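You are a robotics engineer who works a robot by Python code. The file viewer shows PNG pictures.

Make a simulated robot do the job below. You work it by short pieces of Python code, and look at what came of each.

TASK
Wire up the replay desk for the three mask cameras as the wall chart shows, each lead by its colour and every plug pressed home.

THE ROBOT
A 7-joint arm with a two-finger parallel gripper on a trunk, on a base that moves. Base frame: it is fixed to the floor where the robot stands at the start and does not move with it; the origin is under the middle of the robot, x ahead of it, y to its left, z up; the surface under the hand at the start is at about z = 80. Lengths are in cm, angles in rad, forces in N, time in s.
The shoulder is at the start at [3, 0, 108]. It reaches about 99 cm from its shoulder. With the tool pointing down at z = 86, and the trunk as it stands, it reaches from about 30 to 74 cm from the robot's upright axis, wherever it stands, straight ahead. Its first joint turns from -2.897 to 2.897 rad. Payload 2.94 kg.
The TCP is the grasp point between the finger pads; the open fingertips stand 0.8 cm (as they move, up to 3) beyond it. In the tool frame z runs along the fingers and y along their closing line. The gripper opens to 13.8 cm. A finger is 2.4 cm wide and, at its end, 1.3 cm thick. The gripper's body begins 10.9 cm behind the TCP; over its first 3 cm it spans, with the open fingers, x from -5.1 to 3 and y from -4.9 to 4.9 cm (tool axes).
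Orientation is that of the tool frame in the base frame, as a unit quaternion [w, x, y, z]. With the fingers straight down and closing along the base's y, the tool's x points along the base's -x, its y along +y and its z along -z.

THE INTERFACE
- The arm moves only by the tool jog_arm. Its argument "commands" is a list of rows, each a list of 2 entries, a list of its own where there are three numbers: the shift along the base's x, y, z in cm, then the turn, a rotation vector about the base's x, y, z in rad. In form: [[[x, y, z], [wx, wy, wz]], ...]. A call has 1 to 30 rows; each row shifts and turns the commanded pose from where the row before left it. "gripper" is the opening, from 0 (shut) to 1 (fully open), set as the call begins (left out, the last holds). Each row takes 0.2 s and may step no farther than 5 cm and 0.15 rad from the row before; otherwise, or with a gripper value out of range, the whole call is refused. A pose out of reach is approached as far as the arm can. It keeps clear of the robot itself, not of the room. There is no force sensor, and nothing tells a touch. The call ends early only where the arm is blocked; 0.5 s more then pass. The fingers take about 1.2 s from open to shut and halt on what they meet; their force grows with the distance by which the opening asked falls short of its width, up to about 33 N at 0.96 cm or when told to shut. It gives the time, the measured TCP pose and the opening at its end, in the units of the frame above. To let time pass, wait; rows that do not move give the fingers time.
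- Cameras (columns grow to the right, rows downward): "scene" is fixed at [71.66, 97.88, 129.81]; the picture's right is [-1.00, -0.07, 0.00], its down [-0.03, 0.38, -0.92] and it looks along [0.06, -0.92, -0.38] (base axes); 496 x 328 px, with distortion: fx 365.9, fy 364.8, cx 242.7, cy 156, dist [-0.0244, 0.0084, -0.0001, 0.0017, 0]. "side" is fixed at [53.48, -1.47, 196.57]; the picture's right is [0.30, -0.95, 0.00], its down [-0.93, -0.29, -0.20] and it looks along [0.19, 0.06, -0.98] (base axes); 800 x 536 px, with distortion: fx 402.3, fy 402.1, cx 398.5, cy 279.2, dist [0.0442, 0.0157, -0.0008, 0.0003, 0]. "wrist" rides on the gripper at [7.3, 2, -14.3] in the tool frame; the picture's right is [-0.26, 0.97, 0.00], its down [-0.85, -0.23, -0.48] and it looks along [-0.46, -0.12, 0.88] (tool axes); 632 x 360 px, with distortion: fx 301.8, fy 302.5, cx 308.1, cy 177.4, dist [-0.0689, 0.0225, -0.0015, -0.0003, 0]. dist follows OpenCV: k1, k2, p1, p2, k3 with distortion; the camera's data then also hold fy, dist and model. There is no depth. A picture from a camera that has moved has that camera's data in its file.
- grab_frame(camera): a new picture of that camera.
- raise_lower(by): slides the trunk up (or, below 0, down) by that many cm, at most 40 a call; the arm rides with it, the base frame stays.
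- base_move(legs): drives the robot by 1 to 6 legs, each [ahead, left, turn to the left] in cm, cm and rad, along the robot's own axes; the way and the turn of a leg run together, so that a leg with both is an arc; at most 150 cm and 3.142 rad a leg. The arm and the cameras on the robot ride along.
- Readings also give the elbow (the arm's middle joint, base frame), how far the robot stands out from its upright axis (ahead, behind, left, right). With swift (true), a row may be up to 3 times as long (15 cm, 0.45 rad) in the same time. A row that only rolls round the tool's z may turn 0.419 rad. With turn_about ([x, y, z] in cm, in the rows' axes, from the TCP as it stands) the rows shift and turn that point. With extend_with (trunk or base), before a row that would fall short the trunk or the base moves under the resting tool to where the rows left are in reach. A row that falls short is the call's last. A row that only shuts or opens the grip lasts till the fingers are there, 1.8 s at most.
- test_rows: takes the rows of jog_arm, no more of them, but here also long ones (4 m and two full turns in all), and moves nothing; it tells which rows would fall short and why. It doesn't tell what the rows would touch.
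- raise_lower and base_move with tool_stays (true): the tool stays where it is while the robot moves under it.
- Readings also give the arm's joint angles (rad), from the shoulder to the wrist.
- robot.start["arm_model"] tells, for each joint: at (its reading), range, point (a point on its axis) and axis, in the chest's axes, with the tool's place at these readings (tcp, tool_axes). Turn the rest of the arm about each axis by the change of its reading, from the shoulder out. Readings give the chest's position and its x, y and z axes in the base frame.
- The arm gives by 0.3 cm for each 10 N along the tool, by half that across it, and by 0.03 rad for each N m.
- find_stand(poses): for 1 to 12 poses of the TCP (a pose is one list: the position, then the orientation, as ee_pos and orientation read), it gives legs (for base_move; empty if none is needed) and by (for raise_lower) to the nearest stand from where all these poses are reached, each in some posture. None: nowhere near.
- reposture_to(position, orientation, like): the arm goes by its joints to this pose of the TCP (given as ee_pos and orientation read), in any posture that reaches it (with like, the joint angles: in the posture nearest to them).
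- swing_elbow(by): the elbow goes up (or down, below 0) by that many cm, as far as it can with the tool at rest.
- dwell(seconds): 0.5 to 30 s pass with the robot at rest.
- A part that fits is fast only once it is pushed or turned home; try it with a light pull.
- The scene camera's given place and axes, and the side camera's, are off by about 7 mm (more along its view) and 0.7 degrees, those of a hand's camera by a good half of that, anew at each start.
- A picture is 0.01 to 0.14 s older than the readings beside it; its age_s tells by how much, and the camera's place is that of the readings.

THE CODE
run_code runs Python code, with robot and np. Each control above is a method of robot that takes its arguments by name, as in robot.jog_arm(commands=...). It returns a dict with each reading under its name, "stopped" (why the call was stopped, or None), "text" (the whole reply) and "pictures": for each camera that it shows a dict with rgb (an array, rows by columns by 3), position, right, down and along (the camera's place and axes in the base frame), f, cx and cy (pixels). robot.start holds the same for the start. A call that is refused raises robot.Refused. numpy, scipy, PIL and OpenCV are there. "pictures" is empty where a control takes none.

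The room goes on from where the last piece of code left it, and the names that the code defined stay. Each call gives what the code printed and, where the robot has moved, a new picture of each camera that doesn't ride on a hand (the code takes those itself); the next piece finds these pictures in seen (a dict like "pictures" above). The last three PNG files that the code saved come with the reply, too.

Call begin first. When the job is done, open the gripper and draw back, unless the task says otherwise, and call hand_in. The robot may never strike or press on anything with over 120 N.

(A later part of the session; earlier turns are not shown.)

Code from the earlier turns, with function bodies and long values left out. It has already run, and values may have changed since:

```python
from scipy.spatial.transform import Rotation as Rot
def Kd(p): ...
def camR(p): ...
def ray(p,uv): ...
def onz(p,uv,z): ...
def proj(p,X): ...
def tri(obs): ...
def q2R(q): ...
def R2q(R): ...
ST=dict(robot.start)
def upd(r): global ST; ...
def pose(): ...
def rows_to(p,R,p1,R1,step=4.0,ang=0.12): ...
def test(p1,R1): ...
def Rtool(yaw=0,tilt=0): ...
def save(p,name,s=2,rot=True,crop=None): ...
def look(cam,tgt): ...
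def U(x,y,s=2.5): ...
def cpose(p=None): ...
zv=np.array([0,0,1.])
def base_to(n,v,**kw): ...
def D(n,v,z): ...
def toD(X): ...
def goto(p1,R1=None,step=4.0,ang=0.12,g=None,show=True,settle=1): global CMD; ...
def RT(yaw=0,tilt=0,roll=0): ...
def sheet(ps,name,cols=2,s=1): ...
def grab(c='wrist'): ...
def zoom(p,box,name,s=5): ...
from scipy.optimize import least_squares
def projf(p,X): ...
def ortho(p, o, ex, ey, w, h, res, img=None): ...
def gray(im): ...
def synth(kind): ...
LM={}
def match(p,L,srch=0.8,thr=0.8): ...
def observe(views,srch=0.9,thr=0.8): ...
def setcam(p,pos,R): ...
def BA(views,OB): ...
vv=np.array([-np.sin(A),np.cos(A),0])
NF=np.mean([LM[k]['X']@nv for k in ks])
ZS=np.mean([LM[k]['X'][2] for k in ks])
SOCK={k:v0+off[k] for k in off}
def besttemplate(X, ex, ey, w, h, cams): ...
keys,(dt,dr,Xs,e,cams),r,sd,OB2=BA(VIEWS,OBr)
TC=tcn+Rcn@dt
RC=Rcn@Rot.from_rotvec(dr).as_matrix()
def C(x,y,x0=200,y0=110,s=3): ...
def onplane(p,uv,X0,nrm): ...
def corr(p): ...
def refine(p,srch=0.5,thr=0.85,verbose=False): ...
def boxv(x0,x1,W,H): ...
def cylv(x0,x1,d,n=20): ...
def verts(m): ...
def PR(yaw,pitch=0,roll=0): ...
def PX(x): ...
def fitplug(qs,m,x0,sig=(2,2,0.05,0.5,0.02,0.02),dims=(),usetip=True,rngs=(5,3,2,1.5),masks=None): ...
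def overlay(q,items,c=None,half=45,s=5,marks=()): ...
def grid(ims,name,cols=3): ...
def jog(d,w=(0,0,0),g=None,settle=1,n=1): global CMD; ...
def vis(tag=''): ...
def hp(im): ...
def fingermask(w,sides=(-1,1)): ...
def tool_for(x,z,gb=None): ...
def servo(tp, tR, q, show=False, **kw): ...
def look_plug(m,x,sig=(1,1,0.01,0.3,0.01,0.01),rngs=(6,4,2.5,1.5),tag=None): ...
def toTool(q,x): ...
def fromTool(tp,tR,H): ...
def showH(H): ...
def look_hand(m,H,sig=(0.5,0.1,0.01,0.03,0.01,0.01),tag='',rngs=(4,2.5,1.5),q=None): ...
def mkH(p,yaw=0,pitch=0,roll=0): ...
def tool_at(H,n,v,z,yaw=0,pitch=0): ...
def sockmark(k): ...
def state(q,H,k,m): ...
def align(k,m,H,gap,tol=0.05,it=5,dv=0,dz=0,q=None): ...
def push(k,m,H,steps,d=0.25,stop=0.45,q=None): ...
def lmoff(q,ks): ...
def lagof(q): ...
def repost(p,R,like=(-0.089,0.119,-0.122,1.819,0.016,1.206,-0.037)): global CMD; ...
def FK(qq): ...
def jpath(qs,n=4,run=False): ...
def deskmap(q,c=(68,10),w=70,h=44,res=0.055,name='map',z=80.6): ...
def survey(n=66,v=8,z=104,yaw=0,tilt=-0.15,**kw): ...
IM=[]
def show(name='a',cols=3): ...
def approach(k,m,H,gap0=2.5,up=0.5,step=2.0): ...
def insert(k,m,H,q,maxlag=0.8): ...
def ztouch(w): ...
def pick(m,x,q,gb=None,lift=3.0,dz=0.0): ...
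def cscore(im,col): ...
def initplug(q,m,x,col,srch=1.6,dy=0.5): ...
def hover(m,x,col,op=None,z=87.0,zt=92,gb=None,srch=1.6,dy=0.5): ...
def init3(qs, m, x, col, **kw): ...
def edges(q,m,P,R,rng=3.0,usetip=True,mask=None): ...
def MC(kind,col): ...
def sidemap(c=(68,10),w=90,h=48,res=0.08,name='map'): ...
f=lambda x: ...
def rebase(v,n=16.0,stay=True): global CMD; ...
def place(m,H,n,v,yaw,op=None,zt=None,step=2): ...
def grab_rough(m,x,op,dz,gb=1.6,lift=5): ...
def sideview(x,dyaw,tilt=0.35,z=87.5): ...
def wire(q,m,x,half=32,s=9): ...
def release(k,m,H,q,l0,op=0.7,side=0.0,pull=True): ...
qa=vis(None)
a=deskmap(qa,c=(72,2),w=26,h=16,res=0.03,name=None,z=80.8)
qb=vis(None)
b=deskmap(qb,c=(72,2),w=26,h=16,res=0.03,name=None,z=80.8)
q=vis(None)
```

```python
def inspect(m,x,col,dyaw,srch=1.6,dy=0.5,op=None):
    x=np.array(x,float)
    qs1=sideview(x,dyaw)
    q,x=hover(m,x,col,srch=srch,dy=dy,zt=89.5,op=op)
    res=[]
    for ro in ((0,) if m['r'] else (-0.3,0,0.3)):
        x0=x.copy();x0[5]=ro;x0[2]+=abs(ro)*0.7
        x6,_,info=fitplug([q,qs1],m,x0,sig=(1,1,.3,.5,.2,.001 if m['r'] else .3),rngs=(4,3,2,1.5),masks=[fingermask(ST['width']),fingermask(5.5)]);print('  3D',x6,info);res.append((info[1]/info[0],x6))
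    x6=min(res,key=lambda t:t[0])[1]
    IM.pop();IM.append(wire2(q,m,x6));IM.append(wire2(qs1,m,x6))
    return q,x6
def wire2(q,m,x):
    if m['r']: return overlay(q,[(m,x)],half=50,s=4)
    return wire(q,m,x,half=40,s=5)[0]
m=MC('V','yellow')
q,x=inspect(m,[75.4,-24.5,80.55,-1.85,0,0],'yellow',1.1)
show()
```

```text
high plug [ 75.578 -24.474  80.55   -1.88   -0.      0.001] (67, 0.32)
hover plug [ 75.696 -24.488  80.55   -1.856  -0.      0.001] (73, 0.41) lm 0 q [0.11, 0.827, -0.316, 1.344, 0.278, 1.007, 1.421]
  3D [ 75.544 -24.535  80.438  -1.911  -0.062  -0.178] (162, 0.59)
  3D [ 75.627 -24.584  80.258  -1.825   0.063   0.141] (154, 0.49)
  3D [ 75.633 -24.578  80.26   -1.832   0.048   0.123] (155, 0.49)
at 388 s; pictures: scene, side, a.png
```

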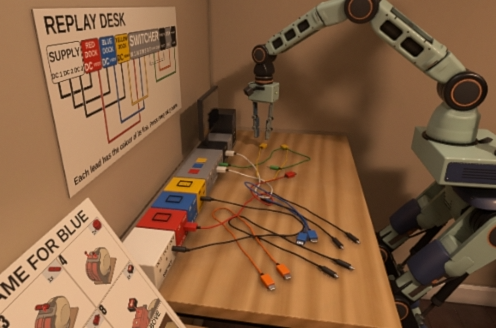

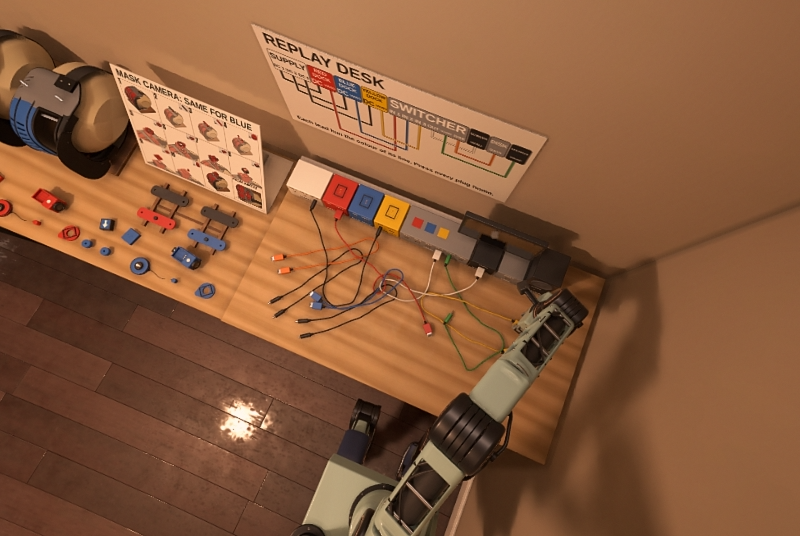

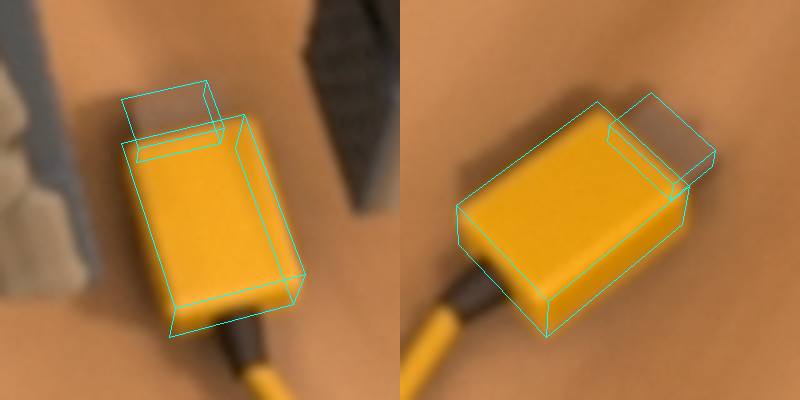

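```python
def fitplug(qs,m,x0,sig=(2,2,0.05,0.5,0.02,0.02),dims=(),usetip=True,rngs=(5,3,2,1.5),masks=None):
    m=dict(m);x0=np.array(x0,float);x=np.r_[x0,0,[m[k] for k in dims]];d0=x[7:].copy();sig=np.array(sig,float)
    sd=0.5 if m.get('col') else 0.01
    for rng in rngs:
        for k,v in zip(dims,x[7:]): m[k]=v
        E=[edges(q,m,*PX(x),rng+max(0,x[6]),usetip,None if masks is None else masks[i]) for i,q in enumerate(qs)]
        E=[(q,[np.array([o[k] for o in e]) for k in range(7)]) for q,e in zip(qs,E) if len(e)]
        def f(x):
            mm=dict(m,**dict(zip(dims,x[7:])));Vb,Vt=verts(mm);V=np.stack([Vb,Vt]);P,R=PX(x);r=[]
            for q,(pa,i,j,s,uv,nr,w) in E:
                X=P+(V[pa,i]*(1-s[:,None])+V[pa,j]*s[:,None])@R.T
                r.append((((projf(q,X)-uv)*nr).sum(1)+x[6]*(pa==0))*w/0.5)
            return np.concatenate(r+[np.repeat((x[:6]-x0)/sig/3,9),[x[6]/sd],(x[7:]-d0)/0.5])
        s=least_squares(f,x,loss='soft_l1',x_scale='jac');x=s.x
    for k,v in zip(dims,x[7:]): m[k]=round(v,3)
    n=sum(len(e[1][0]) for e in E)
    return x[:6],m,(n,round(float(np.median(abs(s.fun[:n]))*0.5),2),round(float(x[6]),2))
x=np.array([75.65,-24.5,80.55,-1.86,0,0])
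H=pick(m,x,q,lift=6)
goto(D(76,-12,92),RT(-1.2),step=1.5,ang=0.1,show=False,settle=0)
goto(D(78,2,92),RT(-0.3),step=1.5,ang=0.1,show=False,settle=0)
goto(D(78,10,90),RT(0),step=1.5,ang=0.1,show=False)
k='IN3';q,H6=approach(k,m,H,gap0=3.5,step=1)
show()
```

```text
low [ 75.527 -24.392  80.55   -1.833  -0.      0.001] (85, 0.65, 0.47)
down [ 75.511 -24.388  80.55   -1.89   -0.      0.003] (83, 0.16, 0.1) lm 3 z 82.87 lag [0.173 0.266 0.001] in hand [-1.78  -0.093  2.318] ypr [-0.058  0.002  0.004]
closed w 2.04 in hand [-1.784  0.035  2.316] ypr [-0.005 -0.     0.   ]
plug [ 75.425 -24.102  86.734  -1.85   -0.002  -0.001] (50, 0.27, -0.54) in hand [-1.762 -0.202  2.316] ypr [-0.02  0.   -0.  ]
plug [82.141  9.263 83.967 -0.004 -0.002  0.001] (58, 0.31, -0.74) in hand [-1.764 -0.008  2.316] ypr [-0.008  0.     0.   ]
  tip [-3.612 -0.009  0.566] ang [-0.001 -0.002  0.001] lm 14
  tip [-0.463 -0.042  0.056] ang [-0.001 -0.002  0.001] lm 11
at 404 s; pictures: scene, side, a.png
```

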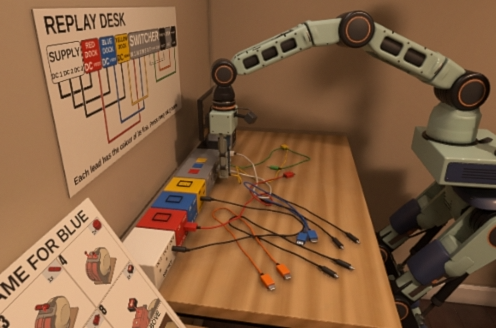

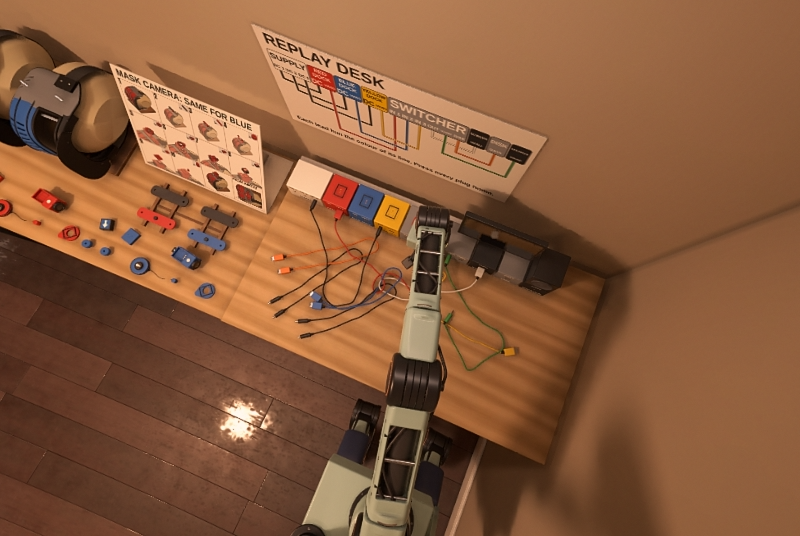

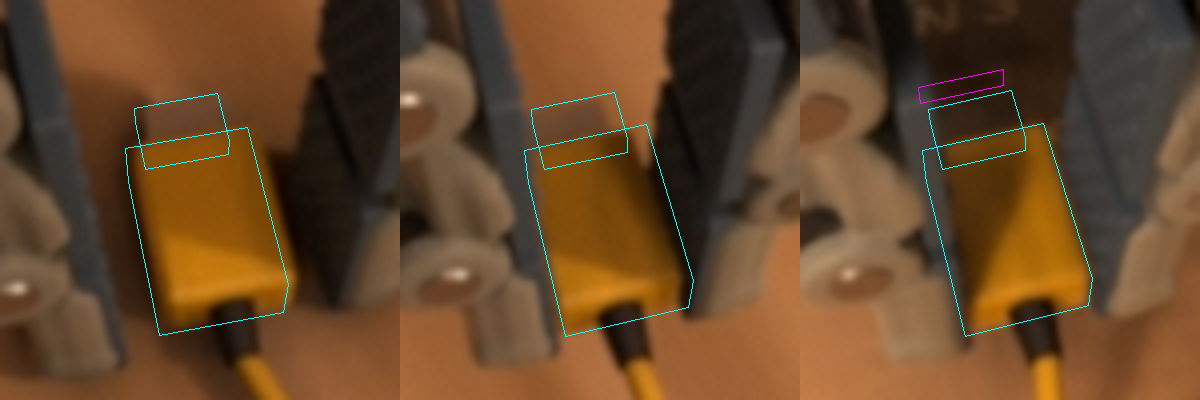

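```python
ok,q,l0=insert(k,m,H,q)
if ok:
    xs=release(k,m,H,q,l0,op=0.42,side=0.08)
    show()
    goto(D(78,8,95),show=False)
    qs=survey(68,-5,97,c=(71,-5),w=46,h=34,res=0.05)
else: show()
```

```text
(-0.20 -0.02 0.01|-0.01) (-0.00 -0.09 -0.03|0.04) (0.15 -0.05 -0.03|0.13) (0.26 -0.02 -0.03|0.26) (0.40 -0.00 -0.03|0.36) (0.69 0.00 -0.03|0.32) (0.89 0.01 -0.03|0.37) (0.90 0.00 -0.03|0.52) lm 10 ok True
plug [86.765  9.33  83.378 -0.019  0.008  0.001] (49, 0.44, 0.6) in hand [-1.881  0.044  2.315] ypr [-0.021 -0.     0.   ]
pull: depth 0.897 -> 0.895 lag -0.2
seated IN3 [ 0.137 -0.115  0.    -0.018 -0.    -0.   ] (47, 0.25, 0.24)
at 415 s; pictures: scene, side, a.png, map.png
```

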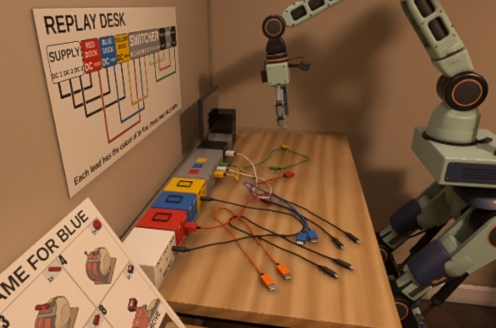

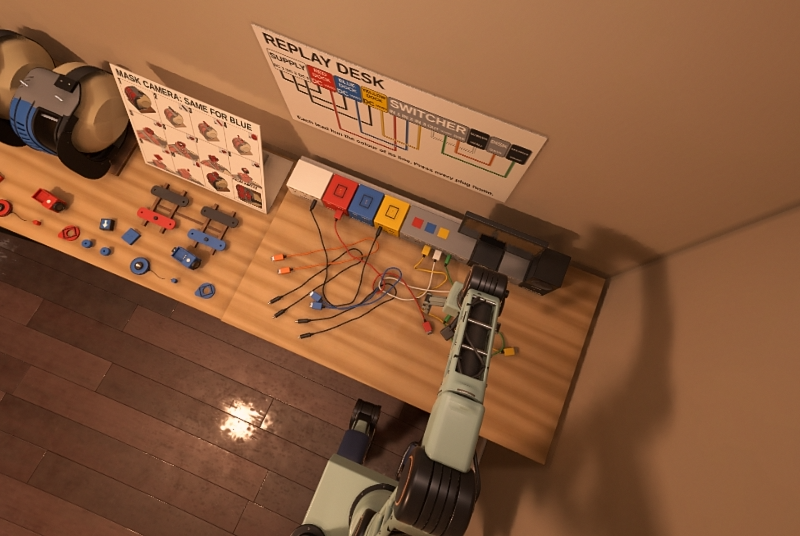

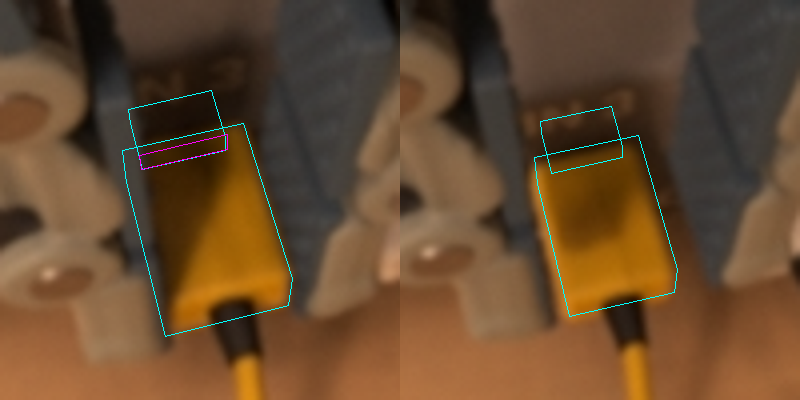

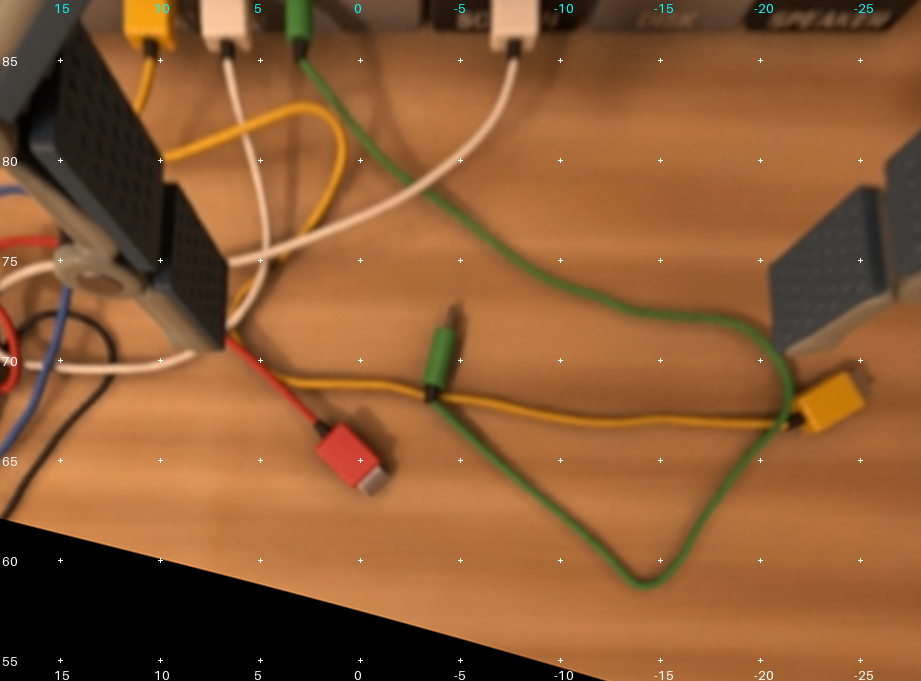

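```python
m=MC('A','green')
q,x=inspect(m,[71.5,-4.3,80.59,-0.25,0,0],'green',1.0,op=2.2)
show()
```

```text
high plug [71.455 -4.297 80.59  -0.228  0.    -0.   ] (60, 0.13, -0.12)
hover plug [71.441 -4.301 80.59  -0.223  0.    -0.   ] (45, 0.24, 0.03) lm 5 q [-0.054, 0.599, -0.038, 1.73, 0.026, 0.82, 0.248]
  3D [71.394 -4.283 80.694 -0.227  0.038 -0.   ] (112, 0.28, -0.19)
at 422 s; pictures: scene, side, a.png
```

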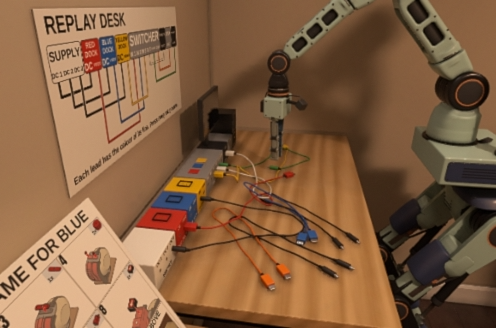

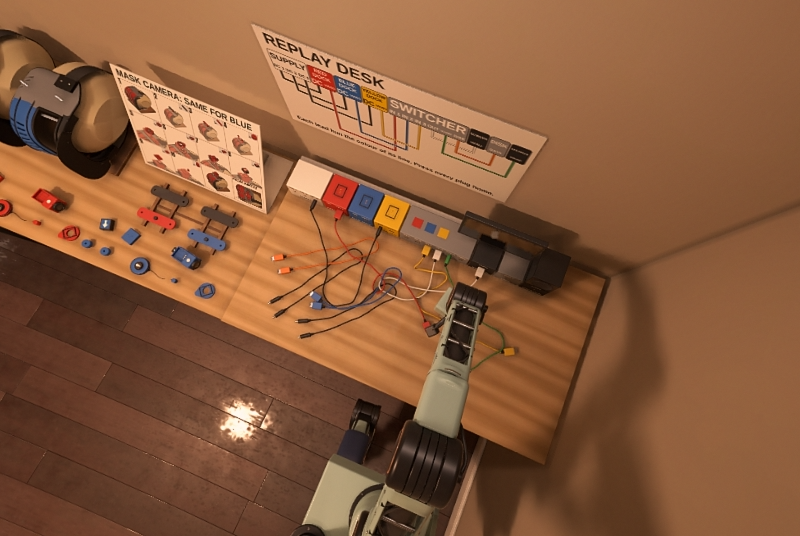

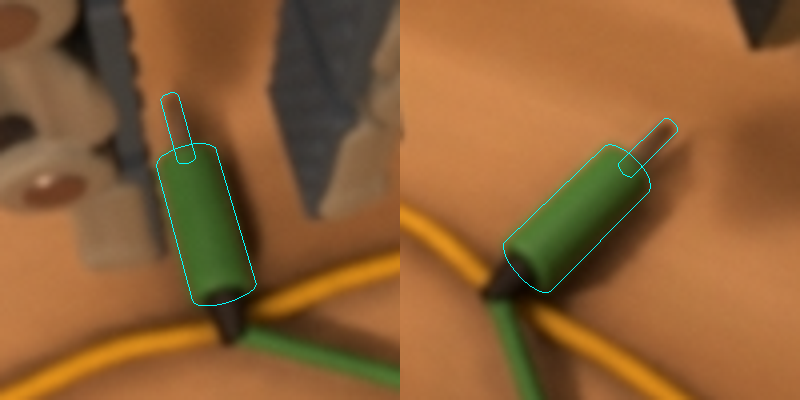

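```python
x[2]=80.62;x[4]=0.03
H=pick(m,x,q,gb=1.1,lift=6);IM.clear()
goto(D(72,-12,102),RT(0),step=2,show=False,settle=0)
goto(D(76,-24,116),RT(0),step=2,show=False,settle=2)
a=sidemap(c=(70,-8),w=56,h=36,res=0.08,name=None)
goto(D(78,-28,100),RT(0),step=1.5,show=False,settle=0)
H=mkH(H[0],0,0,0)
place(m,H,79.5,-27,-0.2,step=1.5)
q,x=inspect(m,[79.5,-27,80.59,-0.2,0,0],'green',-0.9,op=2.2)
IM.append(a);show()
```

```text
low [71.447 -4.324 80.62  -0.256  0.03  -0.   ] (73, 0.3, -0.17)
down [71.448 -4.277 80.62  -0.235  0.03   0.   ] (68, 0.29, 0.09) lm 0 z 82.9 lag [0.158 0.094 0.004] in hand [-1.098 -0.038  2.276] ypr [ 0.024  0.03  -0.008]
closed w 1.2 in hand [-1.099  0.035  2.271] ypr [-0.005  0.03   0.   ]
plug [71.643 -4.414 86.595 -0.249  0.03   0.008] (28, 0.27, -0.09) in hand [-1.132  0.012  2.271] ypr [ 0.008  0.03  -0.   ]
high plug [ 79.693 -27.092  80.59   -0.221   0.     -0.   ] (62, 0.11, -0.13)
hover plug [ 79.612 -27.221  80.59   -0.215   0.     -0.   ] (49, 0.19, 0.03) lm 4 q [0.319, 0.89, -0.068, 1.175, 0.058, 1.082, -0.143]
  3D [ 79.696 -27.266  80.358  -0.22    0.001   0.   ] (117, 0.17, 0.14)
at 448 s; pictures: scene, side
```

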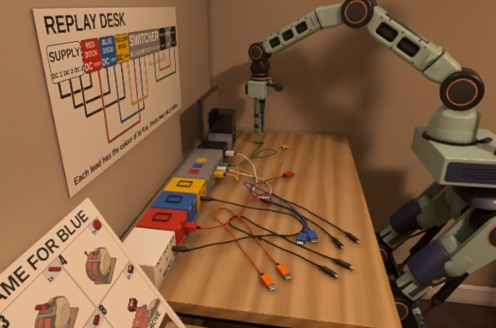

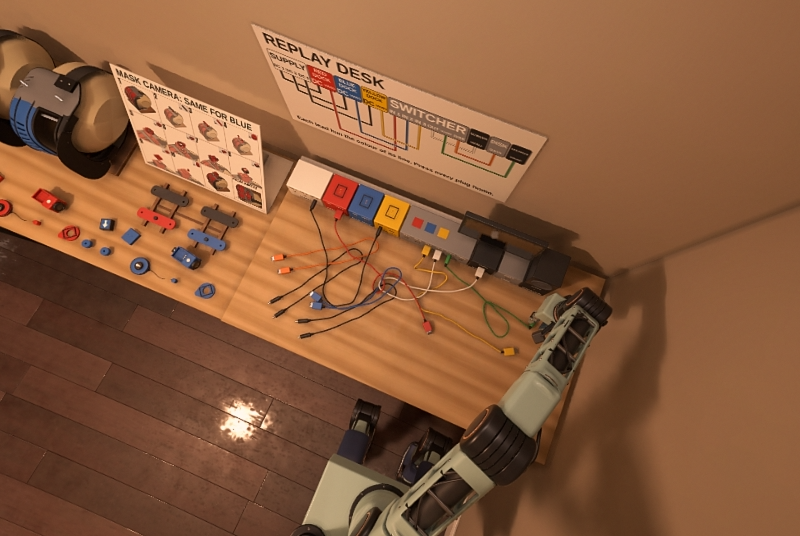

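```python
x=np.array([79.61,-27.22,80.59,-0.217,0,0])
H=pick(m,x,q,gb=1.9,lift=3)
k='SPK';q,H6=approach(k,m,H,step=1)
show();print(ST['joint angles'])
```

```text
low [ 79.663 -27.039  80.59   -0.218   0.      0.   ] (65, 0.3, -0.3)
down [ 79.629 -27.199  80.59   -0.245   0.     -0.   ] (62, 0.38, 0.79) lm 3 z 83.06 lag [-0.01   0.057 -0.279] in hand [-1.844 -0.08   2.476] ypr [-0.024  0.003 -0.007]
closed w 1.19 in hand [-1.925  0.035  2.342] ypr [-0.005  0.     0.   ]
plug [ 79.426 -27.079  83.533  -0.195   0.002  -0.006] (30, 0.33, -0.21) in hand [-1.783  0.048  2.342] ypr [ 0.027  0.    -0.   ]
plug [ 82.762 -23.174  84.027   0.018  -0.     -0.006] (30, 0.41, -0.71) in hand [-1.825  0.009  2.342] ypr [0.015 0.    0.   ]
  tip [-2.55  -0.063  0.624] ang [-0.002 -0.    -0.006] lm 4
  tip [-0.511 -0.098 -0.082] ang [-0.003  0.001  0.004] lm 4
  tip [-0.412  0.03   0.002] ang [-0.003 -0.     0.004] lm 4
[0.274, 1.035, -0.012, 0.932, 0.017, 1.176, -0.272]
at 457 s; pictures: scene, side, a.png
```

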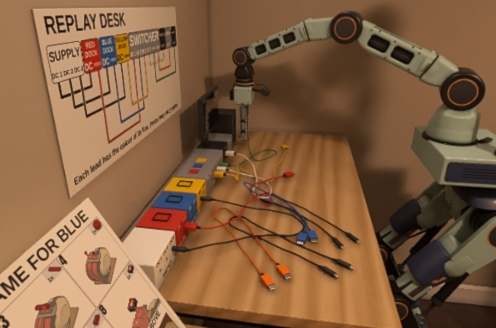

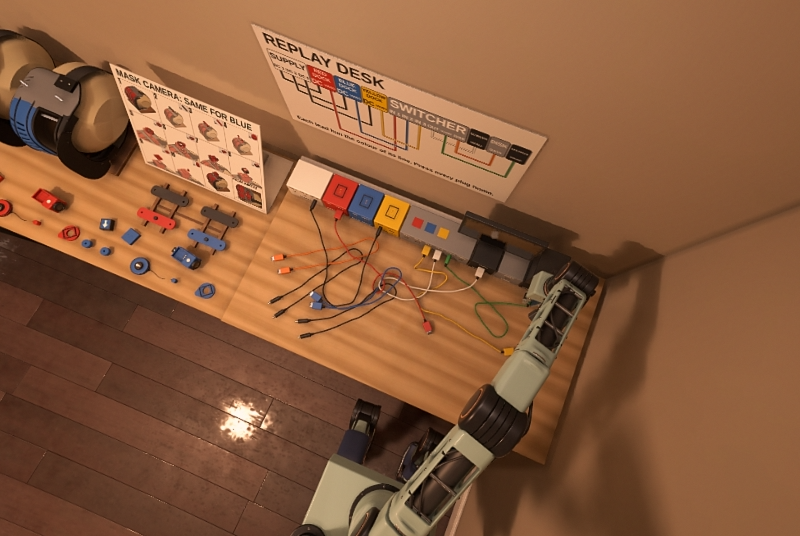

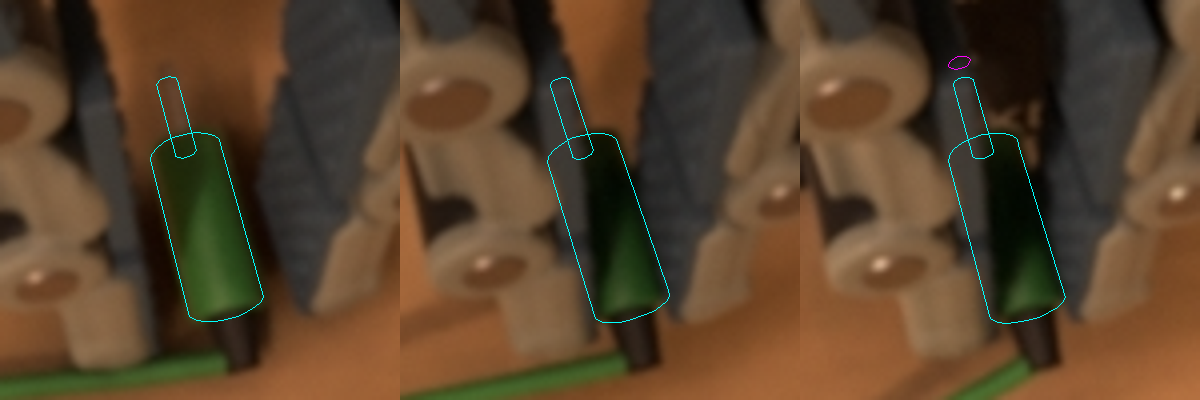

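```python
H=mkH([-1.81,0.035,2.32],0,0,0)
ok,q,l0=insert(k,m,H,q)
if ok: xs=release(k,m,H,q,l0)
show()
```

```text
(-0.07 0.08 -0.06|-0.06) (0.13 0.19 -0.01|-0.01) (0.13 0.15 -0.00|0.22) (0.17 0.15 -0.03|0.42) lm 4 ok False
plug [ 85.454 -22.934  83.393   0.009   0.011   0.007] (30, 0.39, 0.0) in hand [-1.825  0.046  2.32 ] ypr [ 0.003  0.    -0.   ]
at 459 s; pictures: scene, side, a.png
```

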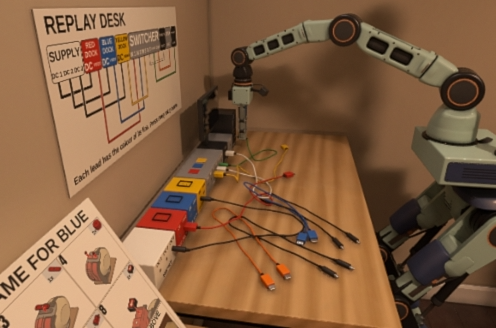

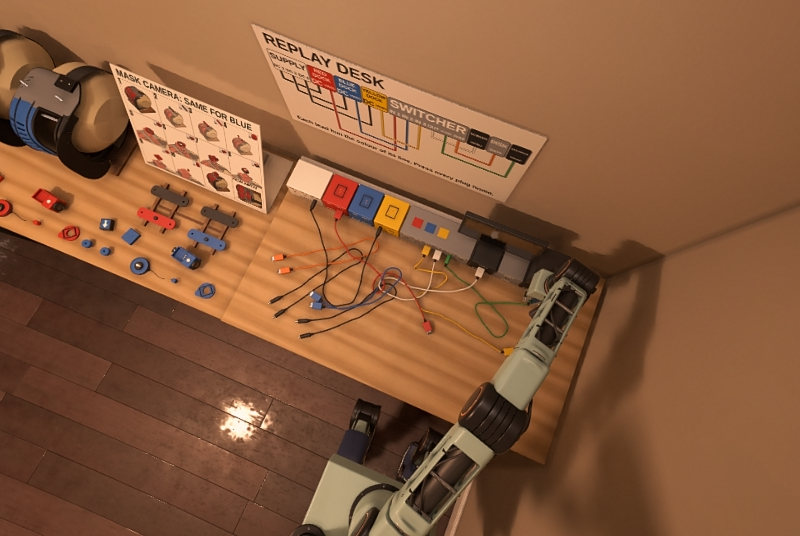

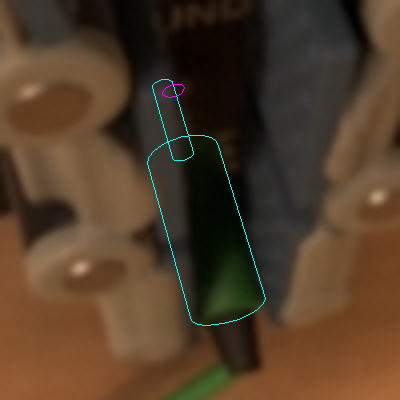

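```python
def insert(k,m,H,q,maxlag=0.8,dv=0,dz=0):
    l0=lagof(q)[0];full=m['tl']+0.02;prev=-9;log=[];ok=False
    for i in range(24):
        x,e=state(q,H,k,m);ev=np.array([e[1]-dv,e[2]-dz])
        c=[0,0];d=0.25 if e[0]<full-0.2 else 0.15
        if e[0]<0.03:
            c=-0.55*ev;d=0.15 if e[0]>-0.35 else 0.25
            if e[0]>-0.2 and abs(ev).max()>0.08 and i<9: d=0.0
        jog((d,c[0],c[1]));q=vis(None);x,e=state(q,H,k,m);lag=lagof(q)[0]-l0
        log.append('(%.2f %.2f %.2f|%.2f)'%(*e,lag))
        if e[0]>full-0.15 and e[0]-prev<0.025 and lag>0.45: ok=True;break
        if e[0]<0.2 and lag>0.42: break
        if lag>maxlag: break
        prev=e[0]
    print(' '.join(log),'lm',q['nlm'],'ok',ok)
    IM.append(overlay(q,[(m,state(q,H,k,m)[0])],marks=[sockmark(k)],half=50,s=4))
    jog((-lag+0.05,0,0));q=vis(None)
    return ok,q,l0
jog((-0.6,-0.1,0),settle=2)
q=align(k,m,H,0.4,tol=0.06,it=3,dv=-0.02)
ok,q,l0=insert(k,m,H,q,dv=-0.02)
if ok: xs=release(k,m,H,q,l0)
show()
```

```text
tip [-0.388 -0.082 -0.01 ] ang [0.002 0.    0.004] lm 4
  tip [-0.407  0.04  -0.06 ] ang [0.003 0.    0.005] lm 4
(-0.16 0.01 0.08|0.00) (-0.21 -0.01 0.05|0.05) (-0.06 0.01 -0.08|0.05) (-0.05 0.02 -0.11|0.04) (-0.04 -0.10 0.01|0.03) (0.13 -0.07 -0.00|0.01) (0.14 -0.07 -0.02|0.24) (0.15 -0.07 -0.02|0.48) lm 4 ok False
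at 465 s; pictures: scene, side, a.png
```

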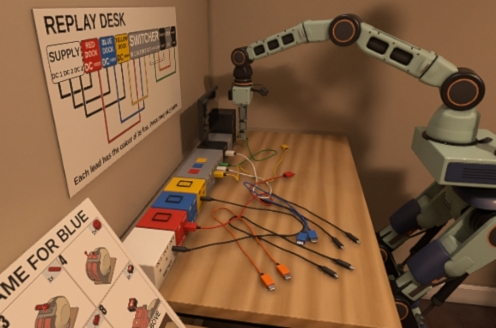

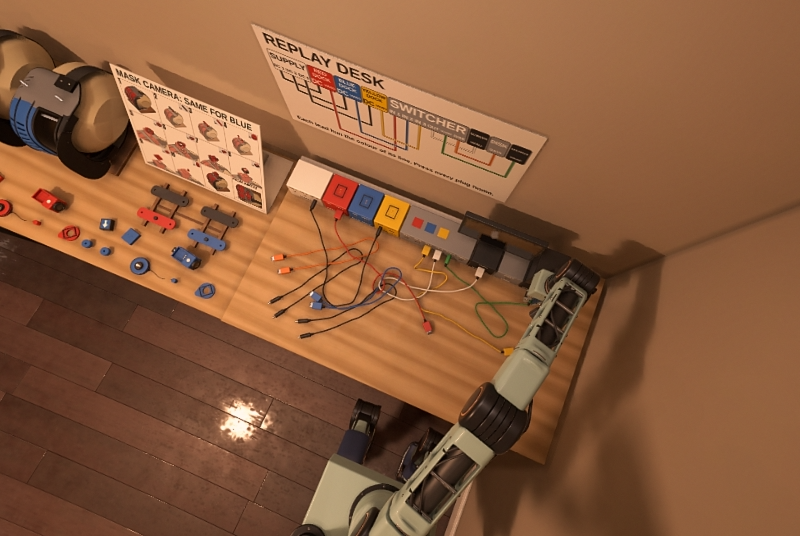

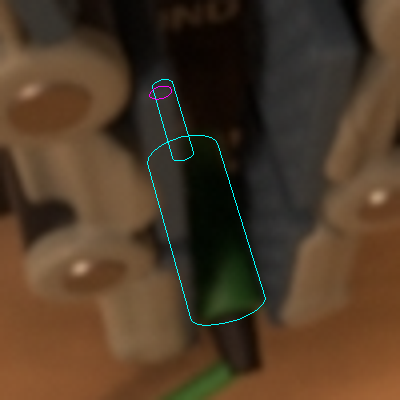

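```python
jog((-0.5,0,0),settle=2)
H=mkH([-1.715,0.035,2.13],0,0,0)
q=align(k,m,H,0.4,tol=0.06,it=4,dv=-0.0)
ok,q,l0=insert(k,m,H,q,dv=-0.0)
if ok: xs=release(k,m,H,q,l0)
show()
```

```text
tip [-0.383  0.011  0.241] ang [ 0.003 -0.001  0.005] lm 4
  tip [-0.369 -0.005 -0.088] ang [ 0.003 -0.002 -0.004] lm 3
  tip [-0.46  -0.037  0.106] ang [ 0.004 -0.003 -0.004] lm 4
  tip [-0.372 -0.025 -0.026] ang [ 0.003 -0.001 -0.004] lm 4
(0.03 -0.05 0.16|-0.15) (0.06 0.05 -0.03|0.07) (0.07 0.06 -0.03|0.30) (0.07 0.05 -0.01|0.53) lm 4 ok False
at 470 s; pictures: scene, side, a.png
```

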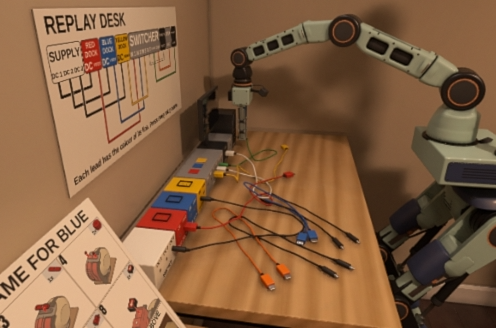

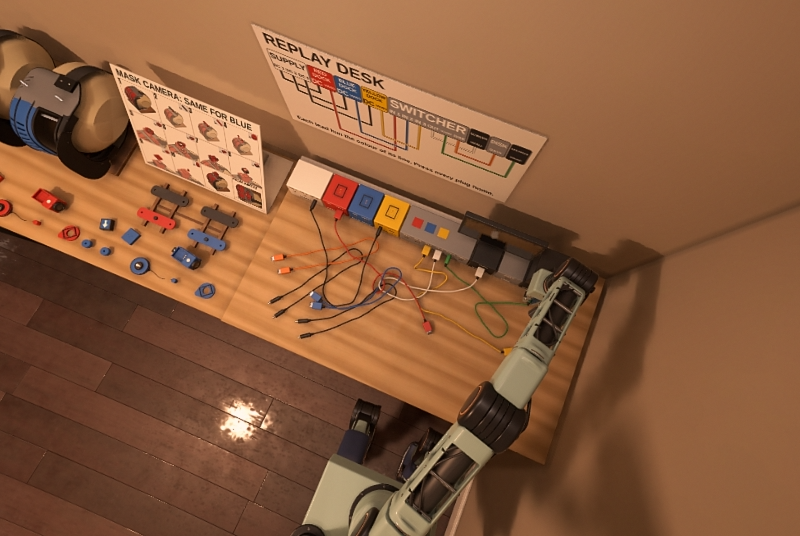

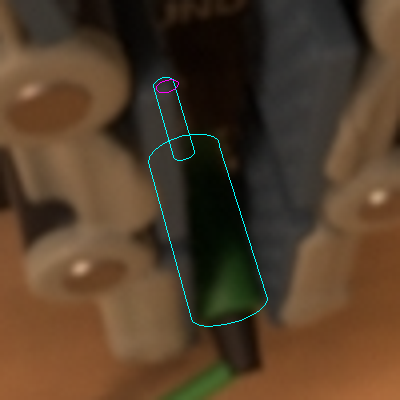

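```python
jog((-3,0,1),n=3)
goto(D(68,-24,86),RT(-0.3),step=1.5,show=False)
goto(D(69,-24,83.4),RT(-0.3),step=1.5,show=False)
goto(D(78,-27,83.4),RT(-0.4),step=1.0,show=False)
place(m,H,80,-28,-0.4)
q,x=inspect(m,[80,-28,80.59,-0.4,0,0],'green',0.9,op=2.2)
show();save(q,'w',1.5)
```

```text
high plug [ 81.317 -29.465  80.59   -0.796   0.      0.   ] (42, 0.11, -0.06)
hover plug [ 81.457 -29.63   80.59   -0.787   0.      0.   ] (36, 0.08, -0.13) lm 3 q [0.272, 0.97, -0.192, 1.037, 0.18, 1.145, 0.356]
  3D [ 81.668 -29.846  80.554  -0.787   0.001  -0.   ] (103, 0.14, -0.2)
at 488 s; pictures: scene, side, a.png, w.png
```

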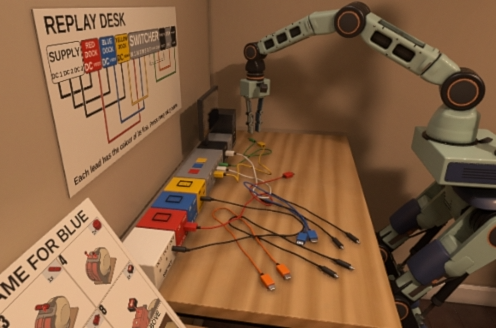

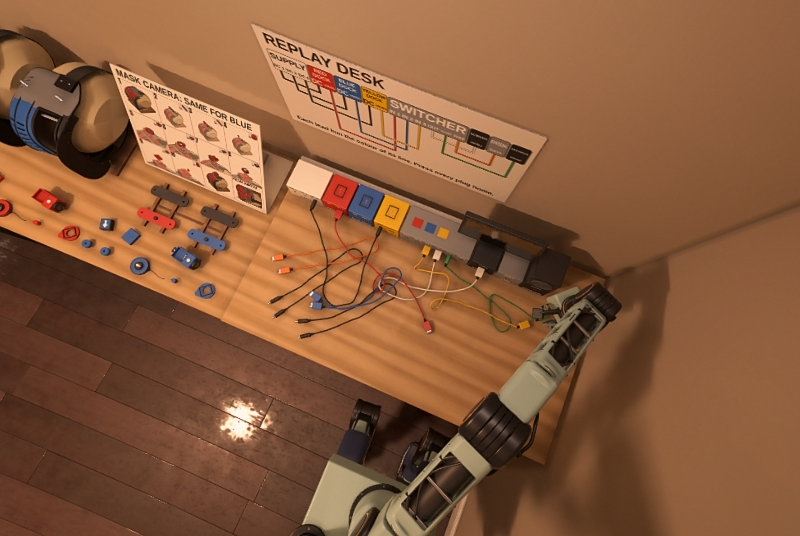

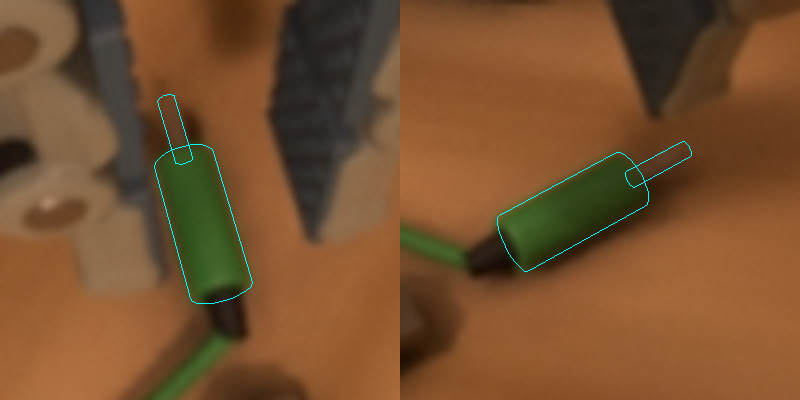

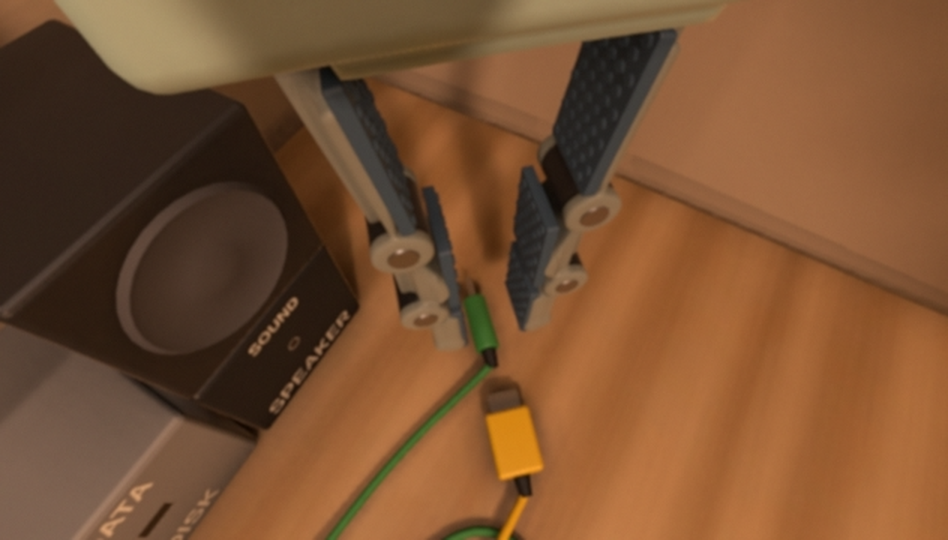

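```python
for k_,v in SOCK.items():
    for nm,o_ in (('r',-0.65),):
        X=D(NF+0.04,v+o_,ZS+1.88);LM['h'+nm+k_]=dict(X=X,ex=-vv,ey=-zv,T=besttemplate(X,-vv,-zv,1.3,1.2,cams),f=gray)
for nm,v in dict(spkR=SOCK['SPK']-2.3,spkL=SOCK['SPK']+2.3,scrR=SOCK['SCR']-2.0,scrL=SOCK['SCR']+2.0).items():
    X=D(NF+0.04,v,ZS-2.28);LM['h'+nm]=dict(X=X,ex=-vv,ey=-zv,T=besttemplate(X,-vv,-zv,2.0,1.2,cams),f=gray)
def refine(p,srch=0.45,thr=0.85,verbose=False):
    q=corr(p);c0=q['position']-D(0.05,0,0.04);R0=camR(q);q=setcam(p,c0,R0)
    n=0;q['lms']=[]
    for it,s_ in enumerate([srch,0.2]):
        ob=[(k,match(q,L,s_,thr)) for k,L in LM.items() if it==1 or k[0]!='h'];ob=[(k,m) for k,m in ob if m is not None]
        if len(ob)<2: continue
        X=np.array([LM[k]['X'] for k,m in ob]);uv=np.array([m[0] for k,m in ob])
        def mk(x): return setcam(p,c0+x[:3],Rot.from_rotvec(x[3:]).as_matrix()@R0)
        def f(x): return np.r_[((projf(mk(x),X)-uv)/0.2).ravel(),x[:3]/0.1,x[3:]/0.0012]
        s=least_squares(f,np.zeros(6),loss='soft_l1',x_scale='jac');q=mk(s.x);n=len(ob)
        q['lms']=[(k,np.round(r_,1).tolist()) for (k,_),r_ in zip(ob,f(s.x)[:2*n].reshape(-1,2)*0.2)]
    q['nlm']=n
    q['tR']=camR(q)@RC.T;q['tp']=q['position']-q['tR']@TC
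    return q
q=vis('');print(q['lms'])
x,_,info=fitplug([q],m,[81.5,-29.7,80.59,-0.787,0,0],sig=(1,1,0.003,0.3,0.002,0.002),rngs=(5,3,2,1.5),masks=[fingermask(ST['width'])]);print(x,info)
H=pick(m,x,q,gb=1.8,lift=3,dz=-0.08)
q,H6=approach(k,m,H,step=1);print(q['lms'])
show()
```

```text
cmd [ 80.161 -28.021  87.063] vis-cmd [-0.18  -0.198 -0.092] ee-vis [ 0.13 -0.    0.16] rot [-0.9 -1.7 -1.3] lm 7 w 2.14
[('SPK', [0.4, -0.1]), ('tSPK', [-0.3, 0.0]), ('nspk', [-0.1, -0.1]), ('hrDAT', [0.1, 0.1]), ('hrSPK', [0.2, -0.4]), ('hspkR', [-0.1, 0.2]), ('hspkL', [-0.1, 0.1])]
[ 81.669 -29.829  80.59   -0.787   0.     -0.   ] (44, 0.13, -0.13)
low [ 81.693 -29.842  80.59   -0.787   0.     -0.   ] (65, 0.13, -0.28)
down [ 81.675 -29.85   80.59   -0.786   0.      0.   ] (70, 0.16, -0.31) lm 6 z 82.79 lag [ 0.051  0.275 -0.022] in hand [-1.723 -0.021  2.198] ypr [-0.001  0.     0.001]
closed w 1.14 in hand [-1.736  0.035  2.112] ypr [-0.005  0.     0.   ]
plug [ 81.548 -29.627  83.582  -0.745  -0.     -0.   ] (30, 0.44, -0.27) in hand [-1.703  0.061  2.112] ypr [0.041 0.    0.   ]
plug [ 82.911 -23.11   83.878   0.058   0.      0.001] (17, 0.18, -0.42) in hand [-1.792  0.116  2.112] ypr [ 0.055  0.    -0.   ]
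  tip [-2.448 -0.106  0.475] ang [-0.002  0.     0.001] lm 8
  tip [-0.518  0.047 -0.207] ang [-0.004  0.002  0.001] lm 7
  tip [-0.547  0.019  0.081] ang [-0.003 -0.001  0.001] lm 8
  tip [-0.278 -0.067  0.088] ang [-0.003 -0.     0.002] lm 7
[('DAT', [0.2, 0.1]), ('tSCR', [0.3, -0.2]), ('tDAT', [0.1, -0.1]), ('ndat', [0.1, -0.2]), ('hrSCR', [-0.1, 0.1]), ('hrDAT', [-0.4, 0.3]), ('hscrR', [-0.5, 0.0])]
at 497 s; pictures: scene, side, a.png
```

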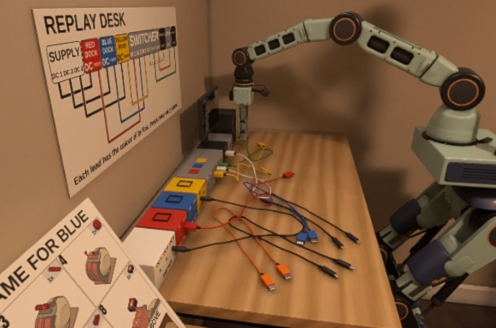

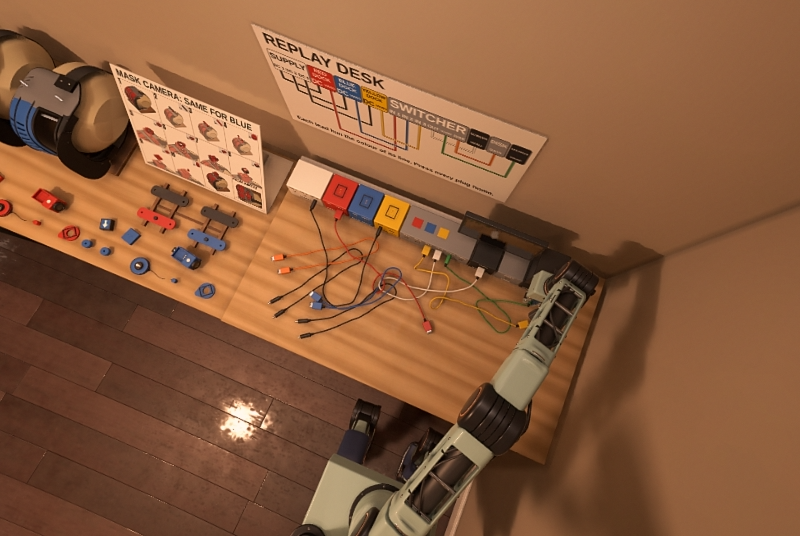

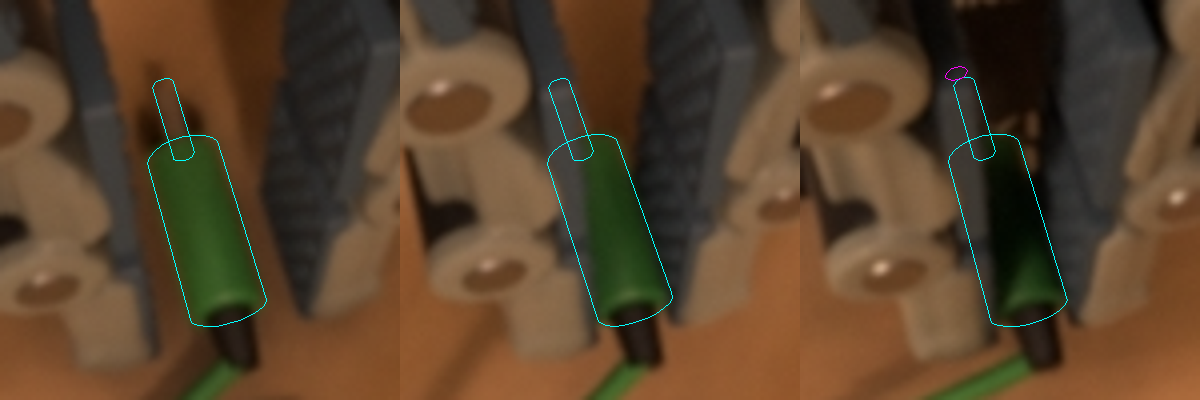

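```python
H=mkH([-1.725,0.035,2.12],0,0,0)
ok,q,l0=insert(k,m,H,q)
if ok:
    xs=release(k,m,H,q,l0)
    show()
    jog((-4,0,3),n=2)
    qs=survey(70,-12,97,c=(72,-10),w=46,h=32,res=0.05)
else: show()
```

```text
(-0.17 -0.07 0.10|0.07) (-0.19 -0.05 0.08|0.08) (-0.19 -0.05 -0.03|0.08) (-0.04 -0.04 0.04|0.08) (0.13 -0.03 0.05|0.07) (0.27 0.02 -0.00|0.17) (0.40 0.02 0.00|0.29) (0.62 0.04 -0.03|0.32) (0.79 0.03 -0.02|0.39) (0.93 0.04 -0.04|0.49) (0.98 0.04 -0.05|0.69) (1.42 0.04 -0.04|0.50) (1.42 0.03 -0.04|0.65) lm 6 ok True
pull: depth 1.423 -> 1.423 lag -0.19
seated SPK [ 0.067  0.03   0.    -0.028  0.    -0.   ] (28, 0.39, 0.62)
at 510 s; pictures: scene, side, a.png, map.png
```

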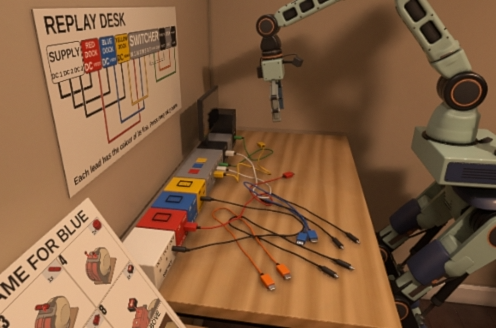

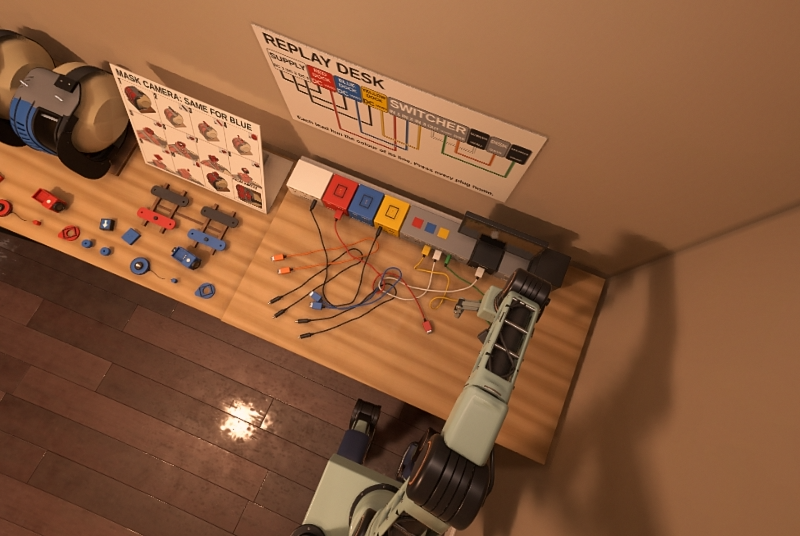

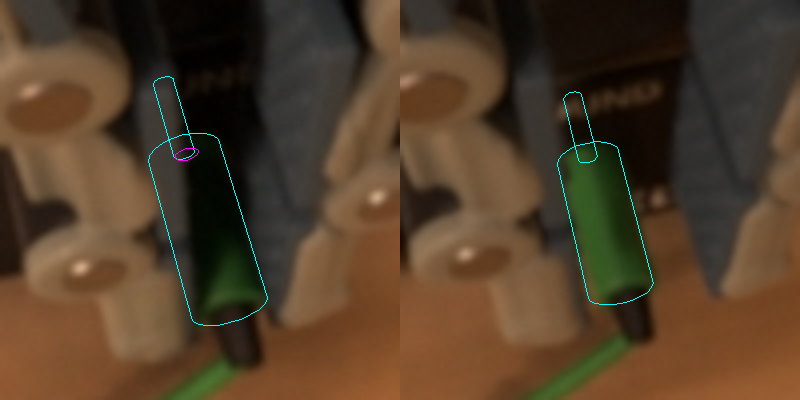

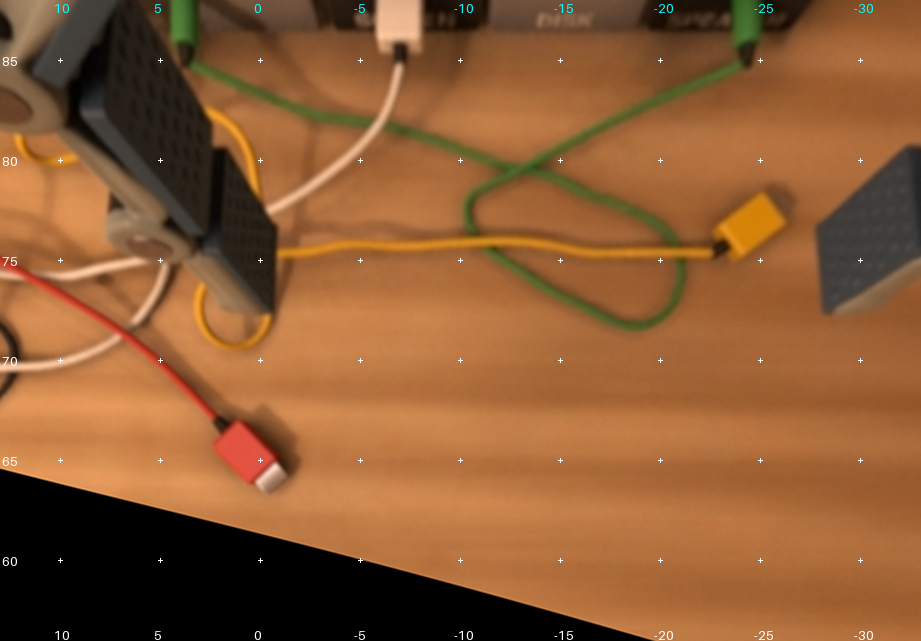

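```python
m=MC('V','yellow')
q,x=hover(m,[77.6,-25.7,80.55,-0.95,0,0],'yellow')
H=pick(m,x,q,lift=6)
if ST['width']<2.08:
    goto(D(74,-10,96),RT(-0.6),step=1.5,ang=0.1,show=False,settle=0)
    goto(D(70,3,98),RT(0),step=1.5,ang=0.1,show=False)
    rebase(18)
    goto(D(77,20,93),RT(0.2),step=1.5,ang=0.1,show=False)
    k='yV';q,H6=approach(k,m,H,gap0=3.5,step=1)
show()
```

```text
high plug [ 77.399 -25.579  80.55   -0.94   -0.      0.   ] (67, 0.28, 0.54)
hover plug [ 77.537 -25.509  80.55   -0.908   0.      0.   ] (82, 0.27, 0.2) lm 7 q [0.185, 0.838, -0.22, 1.306, 0.192, 1.021, 0.518]
low [ 77.551 -25.467  80.55   -0.887   0.      0.001] (88, 0.52, 0.42)
down [ 77.529 -25.406  80.549  -0.889   0.001   0.003] (93, 0.54, 0.96) lm 5 z 82.89 lag [ 0.221  0.192 -0.204] in hand [-1.748  0.146  2.358] ypr [-0.004  0.008 -0.   ]
closed w 2.0 in hand [-1.739  0.035  2.294] ypr [-0.005  0.001  0.   ]
plug [ 77.349 -25.438  86.496  -0.868  -0.007   0.002] (55, 0.31, -0.48) in hand [-1.759 -0.081  2.294] ypr [0.016 0.001 0.   ]
base n,v,h 15.9940249691863 17.535682629571202 -0.074
plug [82.141 21.019 83.835  0.002 -0.005 -0.002] (59, 0.33, -0.58) in hand [-1.761 -0.013  2.294] ypr [-0.004  0.001 -0.   ]
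  tip [-3.612  0.155  0.436] ang [ 0.002 -0.005 -0.002] lm 20
  tip [-0.403  0.012 -0.128] ang [-0.006  0.001 -0.002] lm 23
  tip [-0.495 -0.002  0.081] ang [-0.006 -0.001 -0.002] lm 22
  tip [-0.399  0.011 -0.074] ang [-0.006  0.001 -0.002] lm 23
at 537 s; pictures: scene, side, a.png
```

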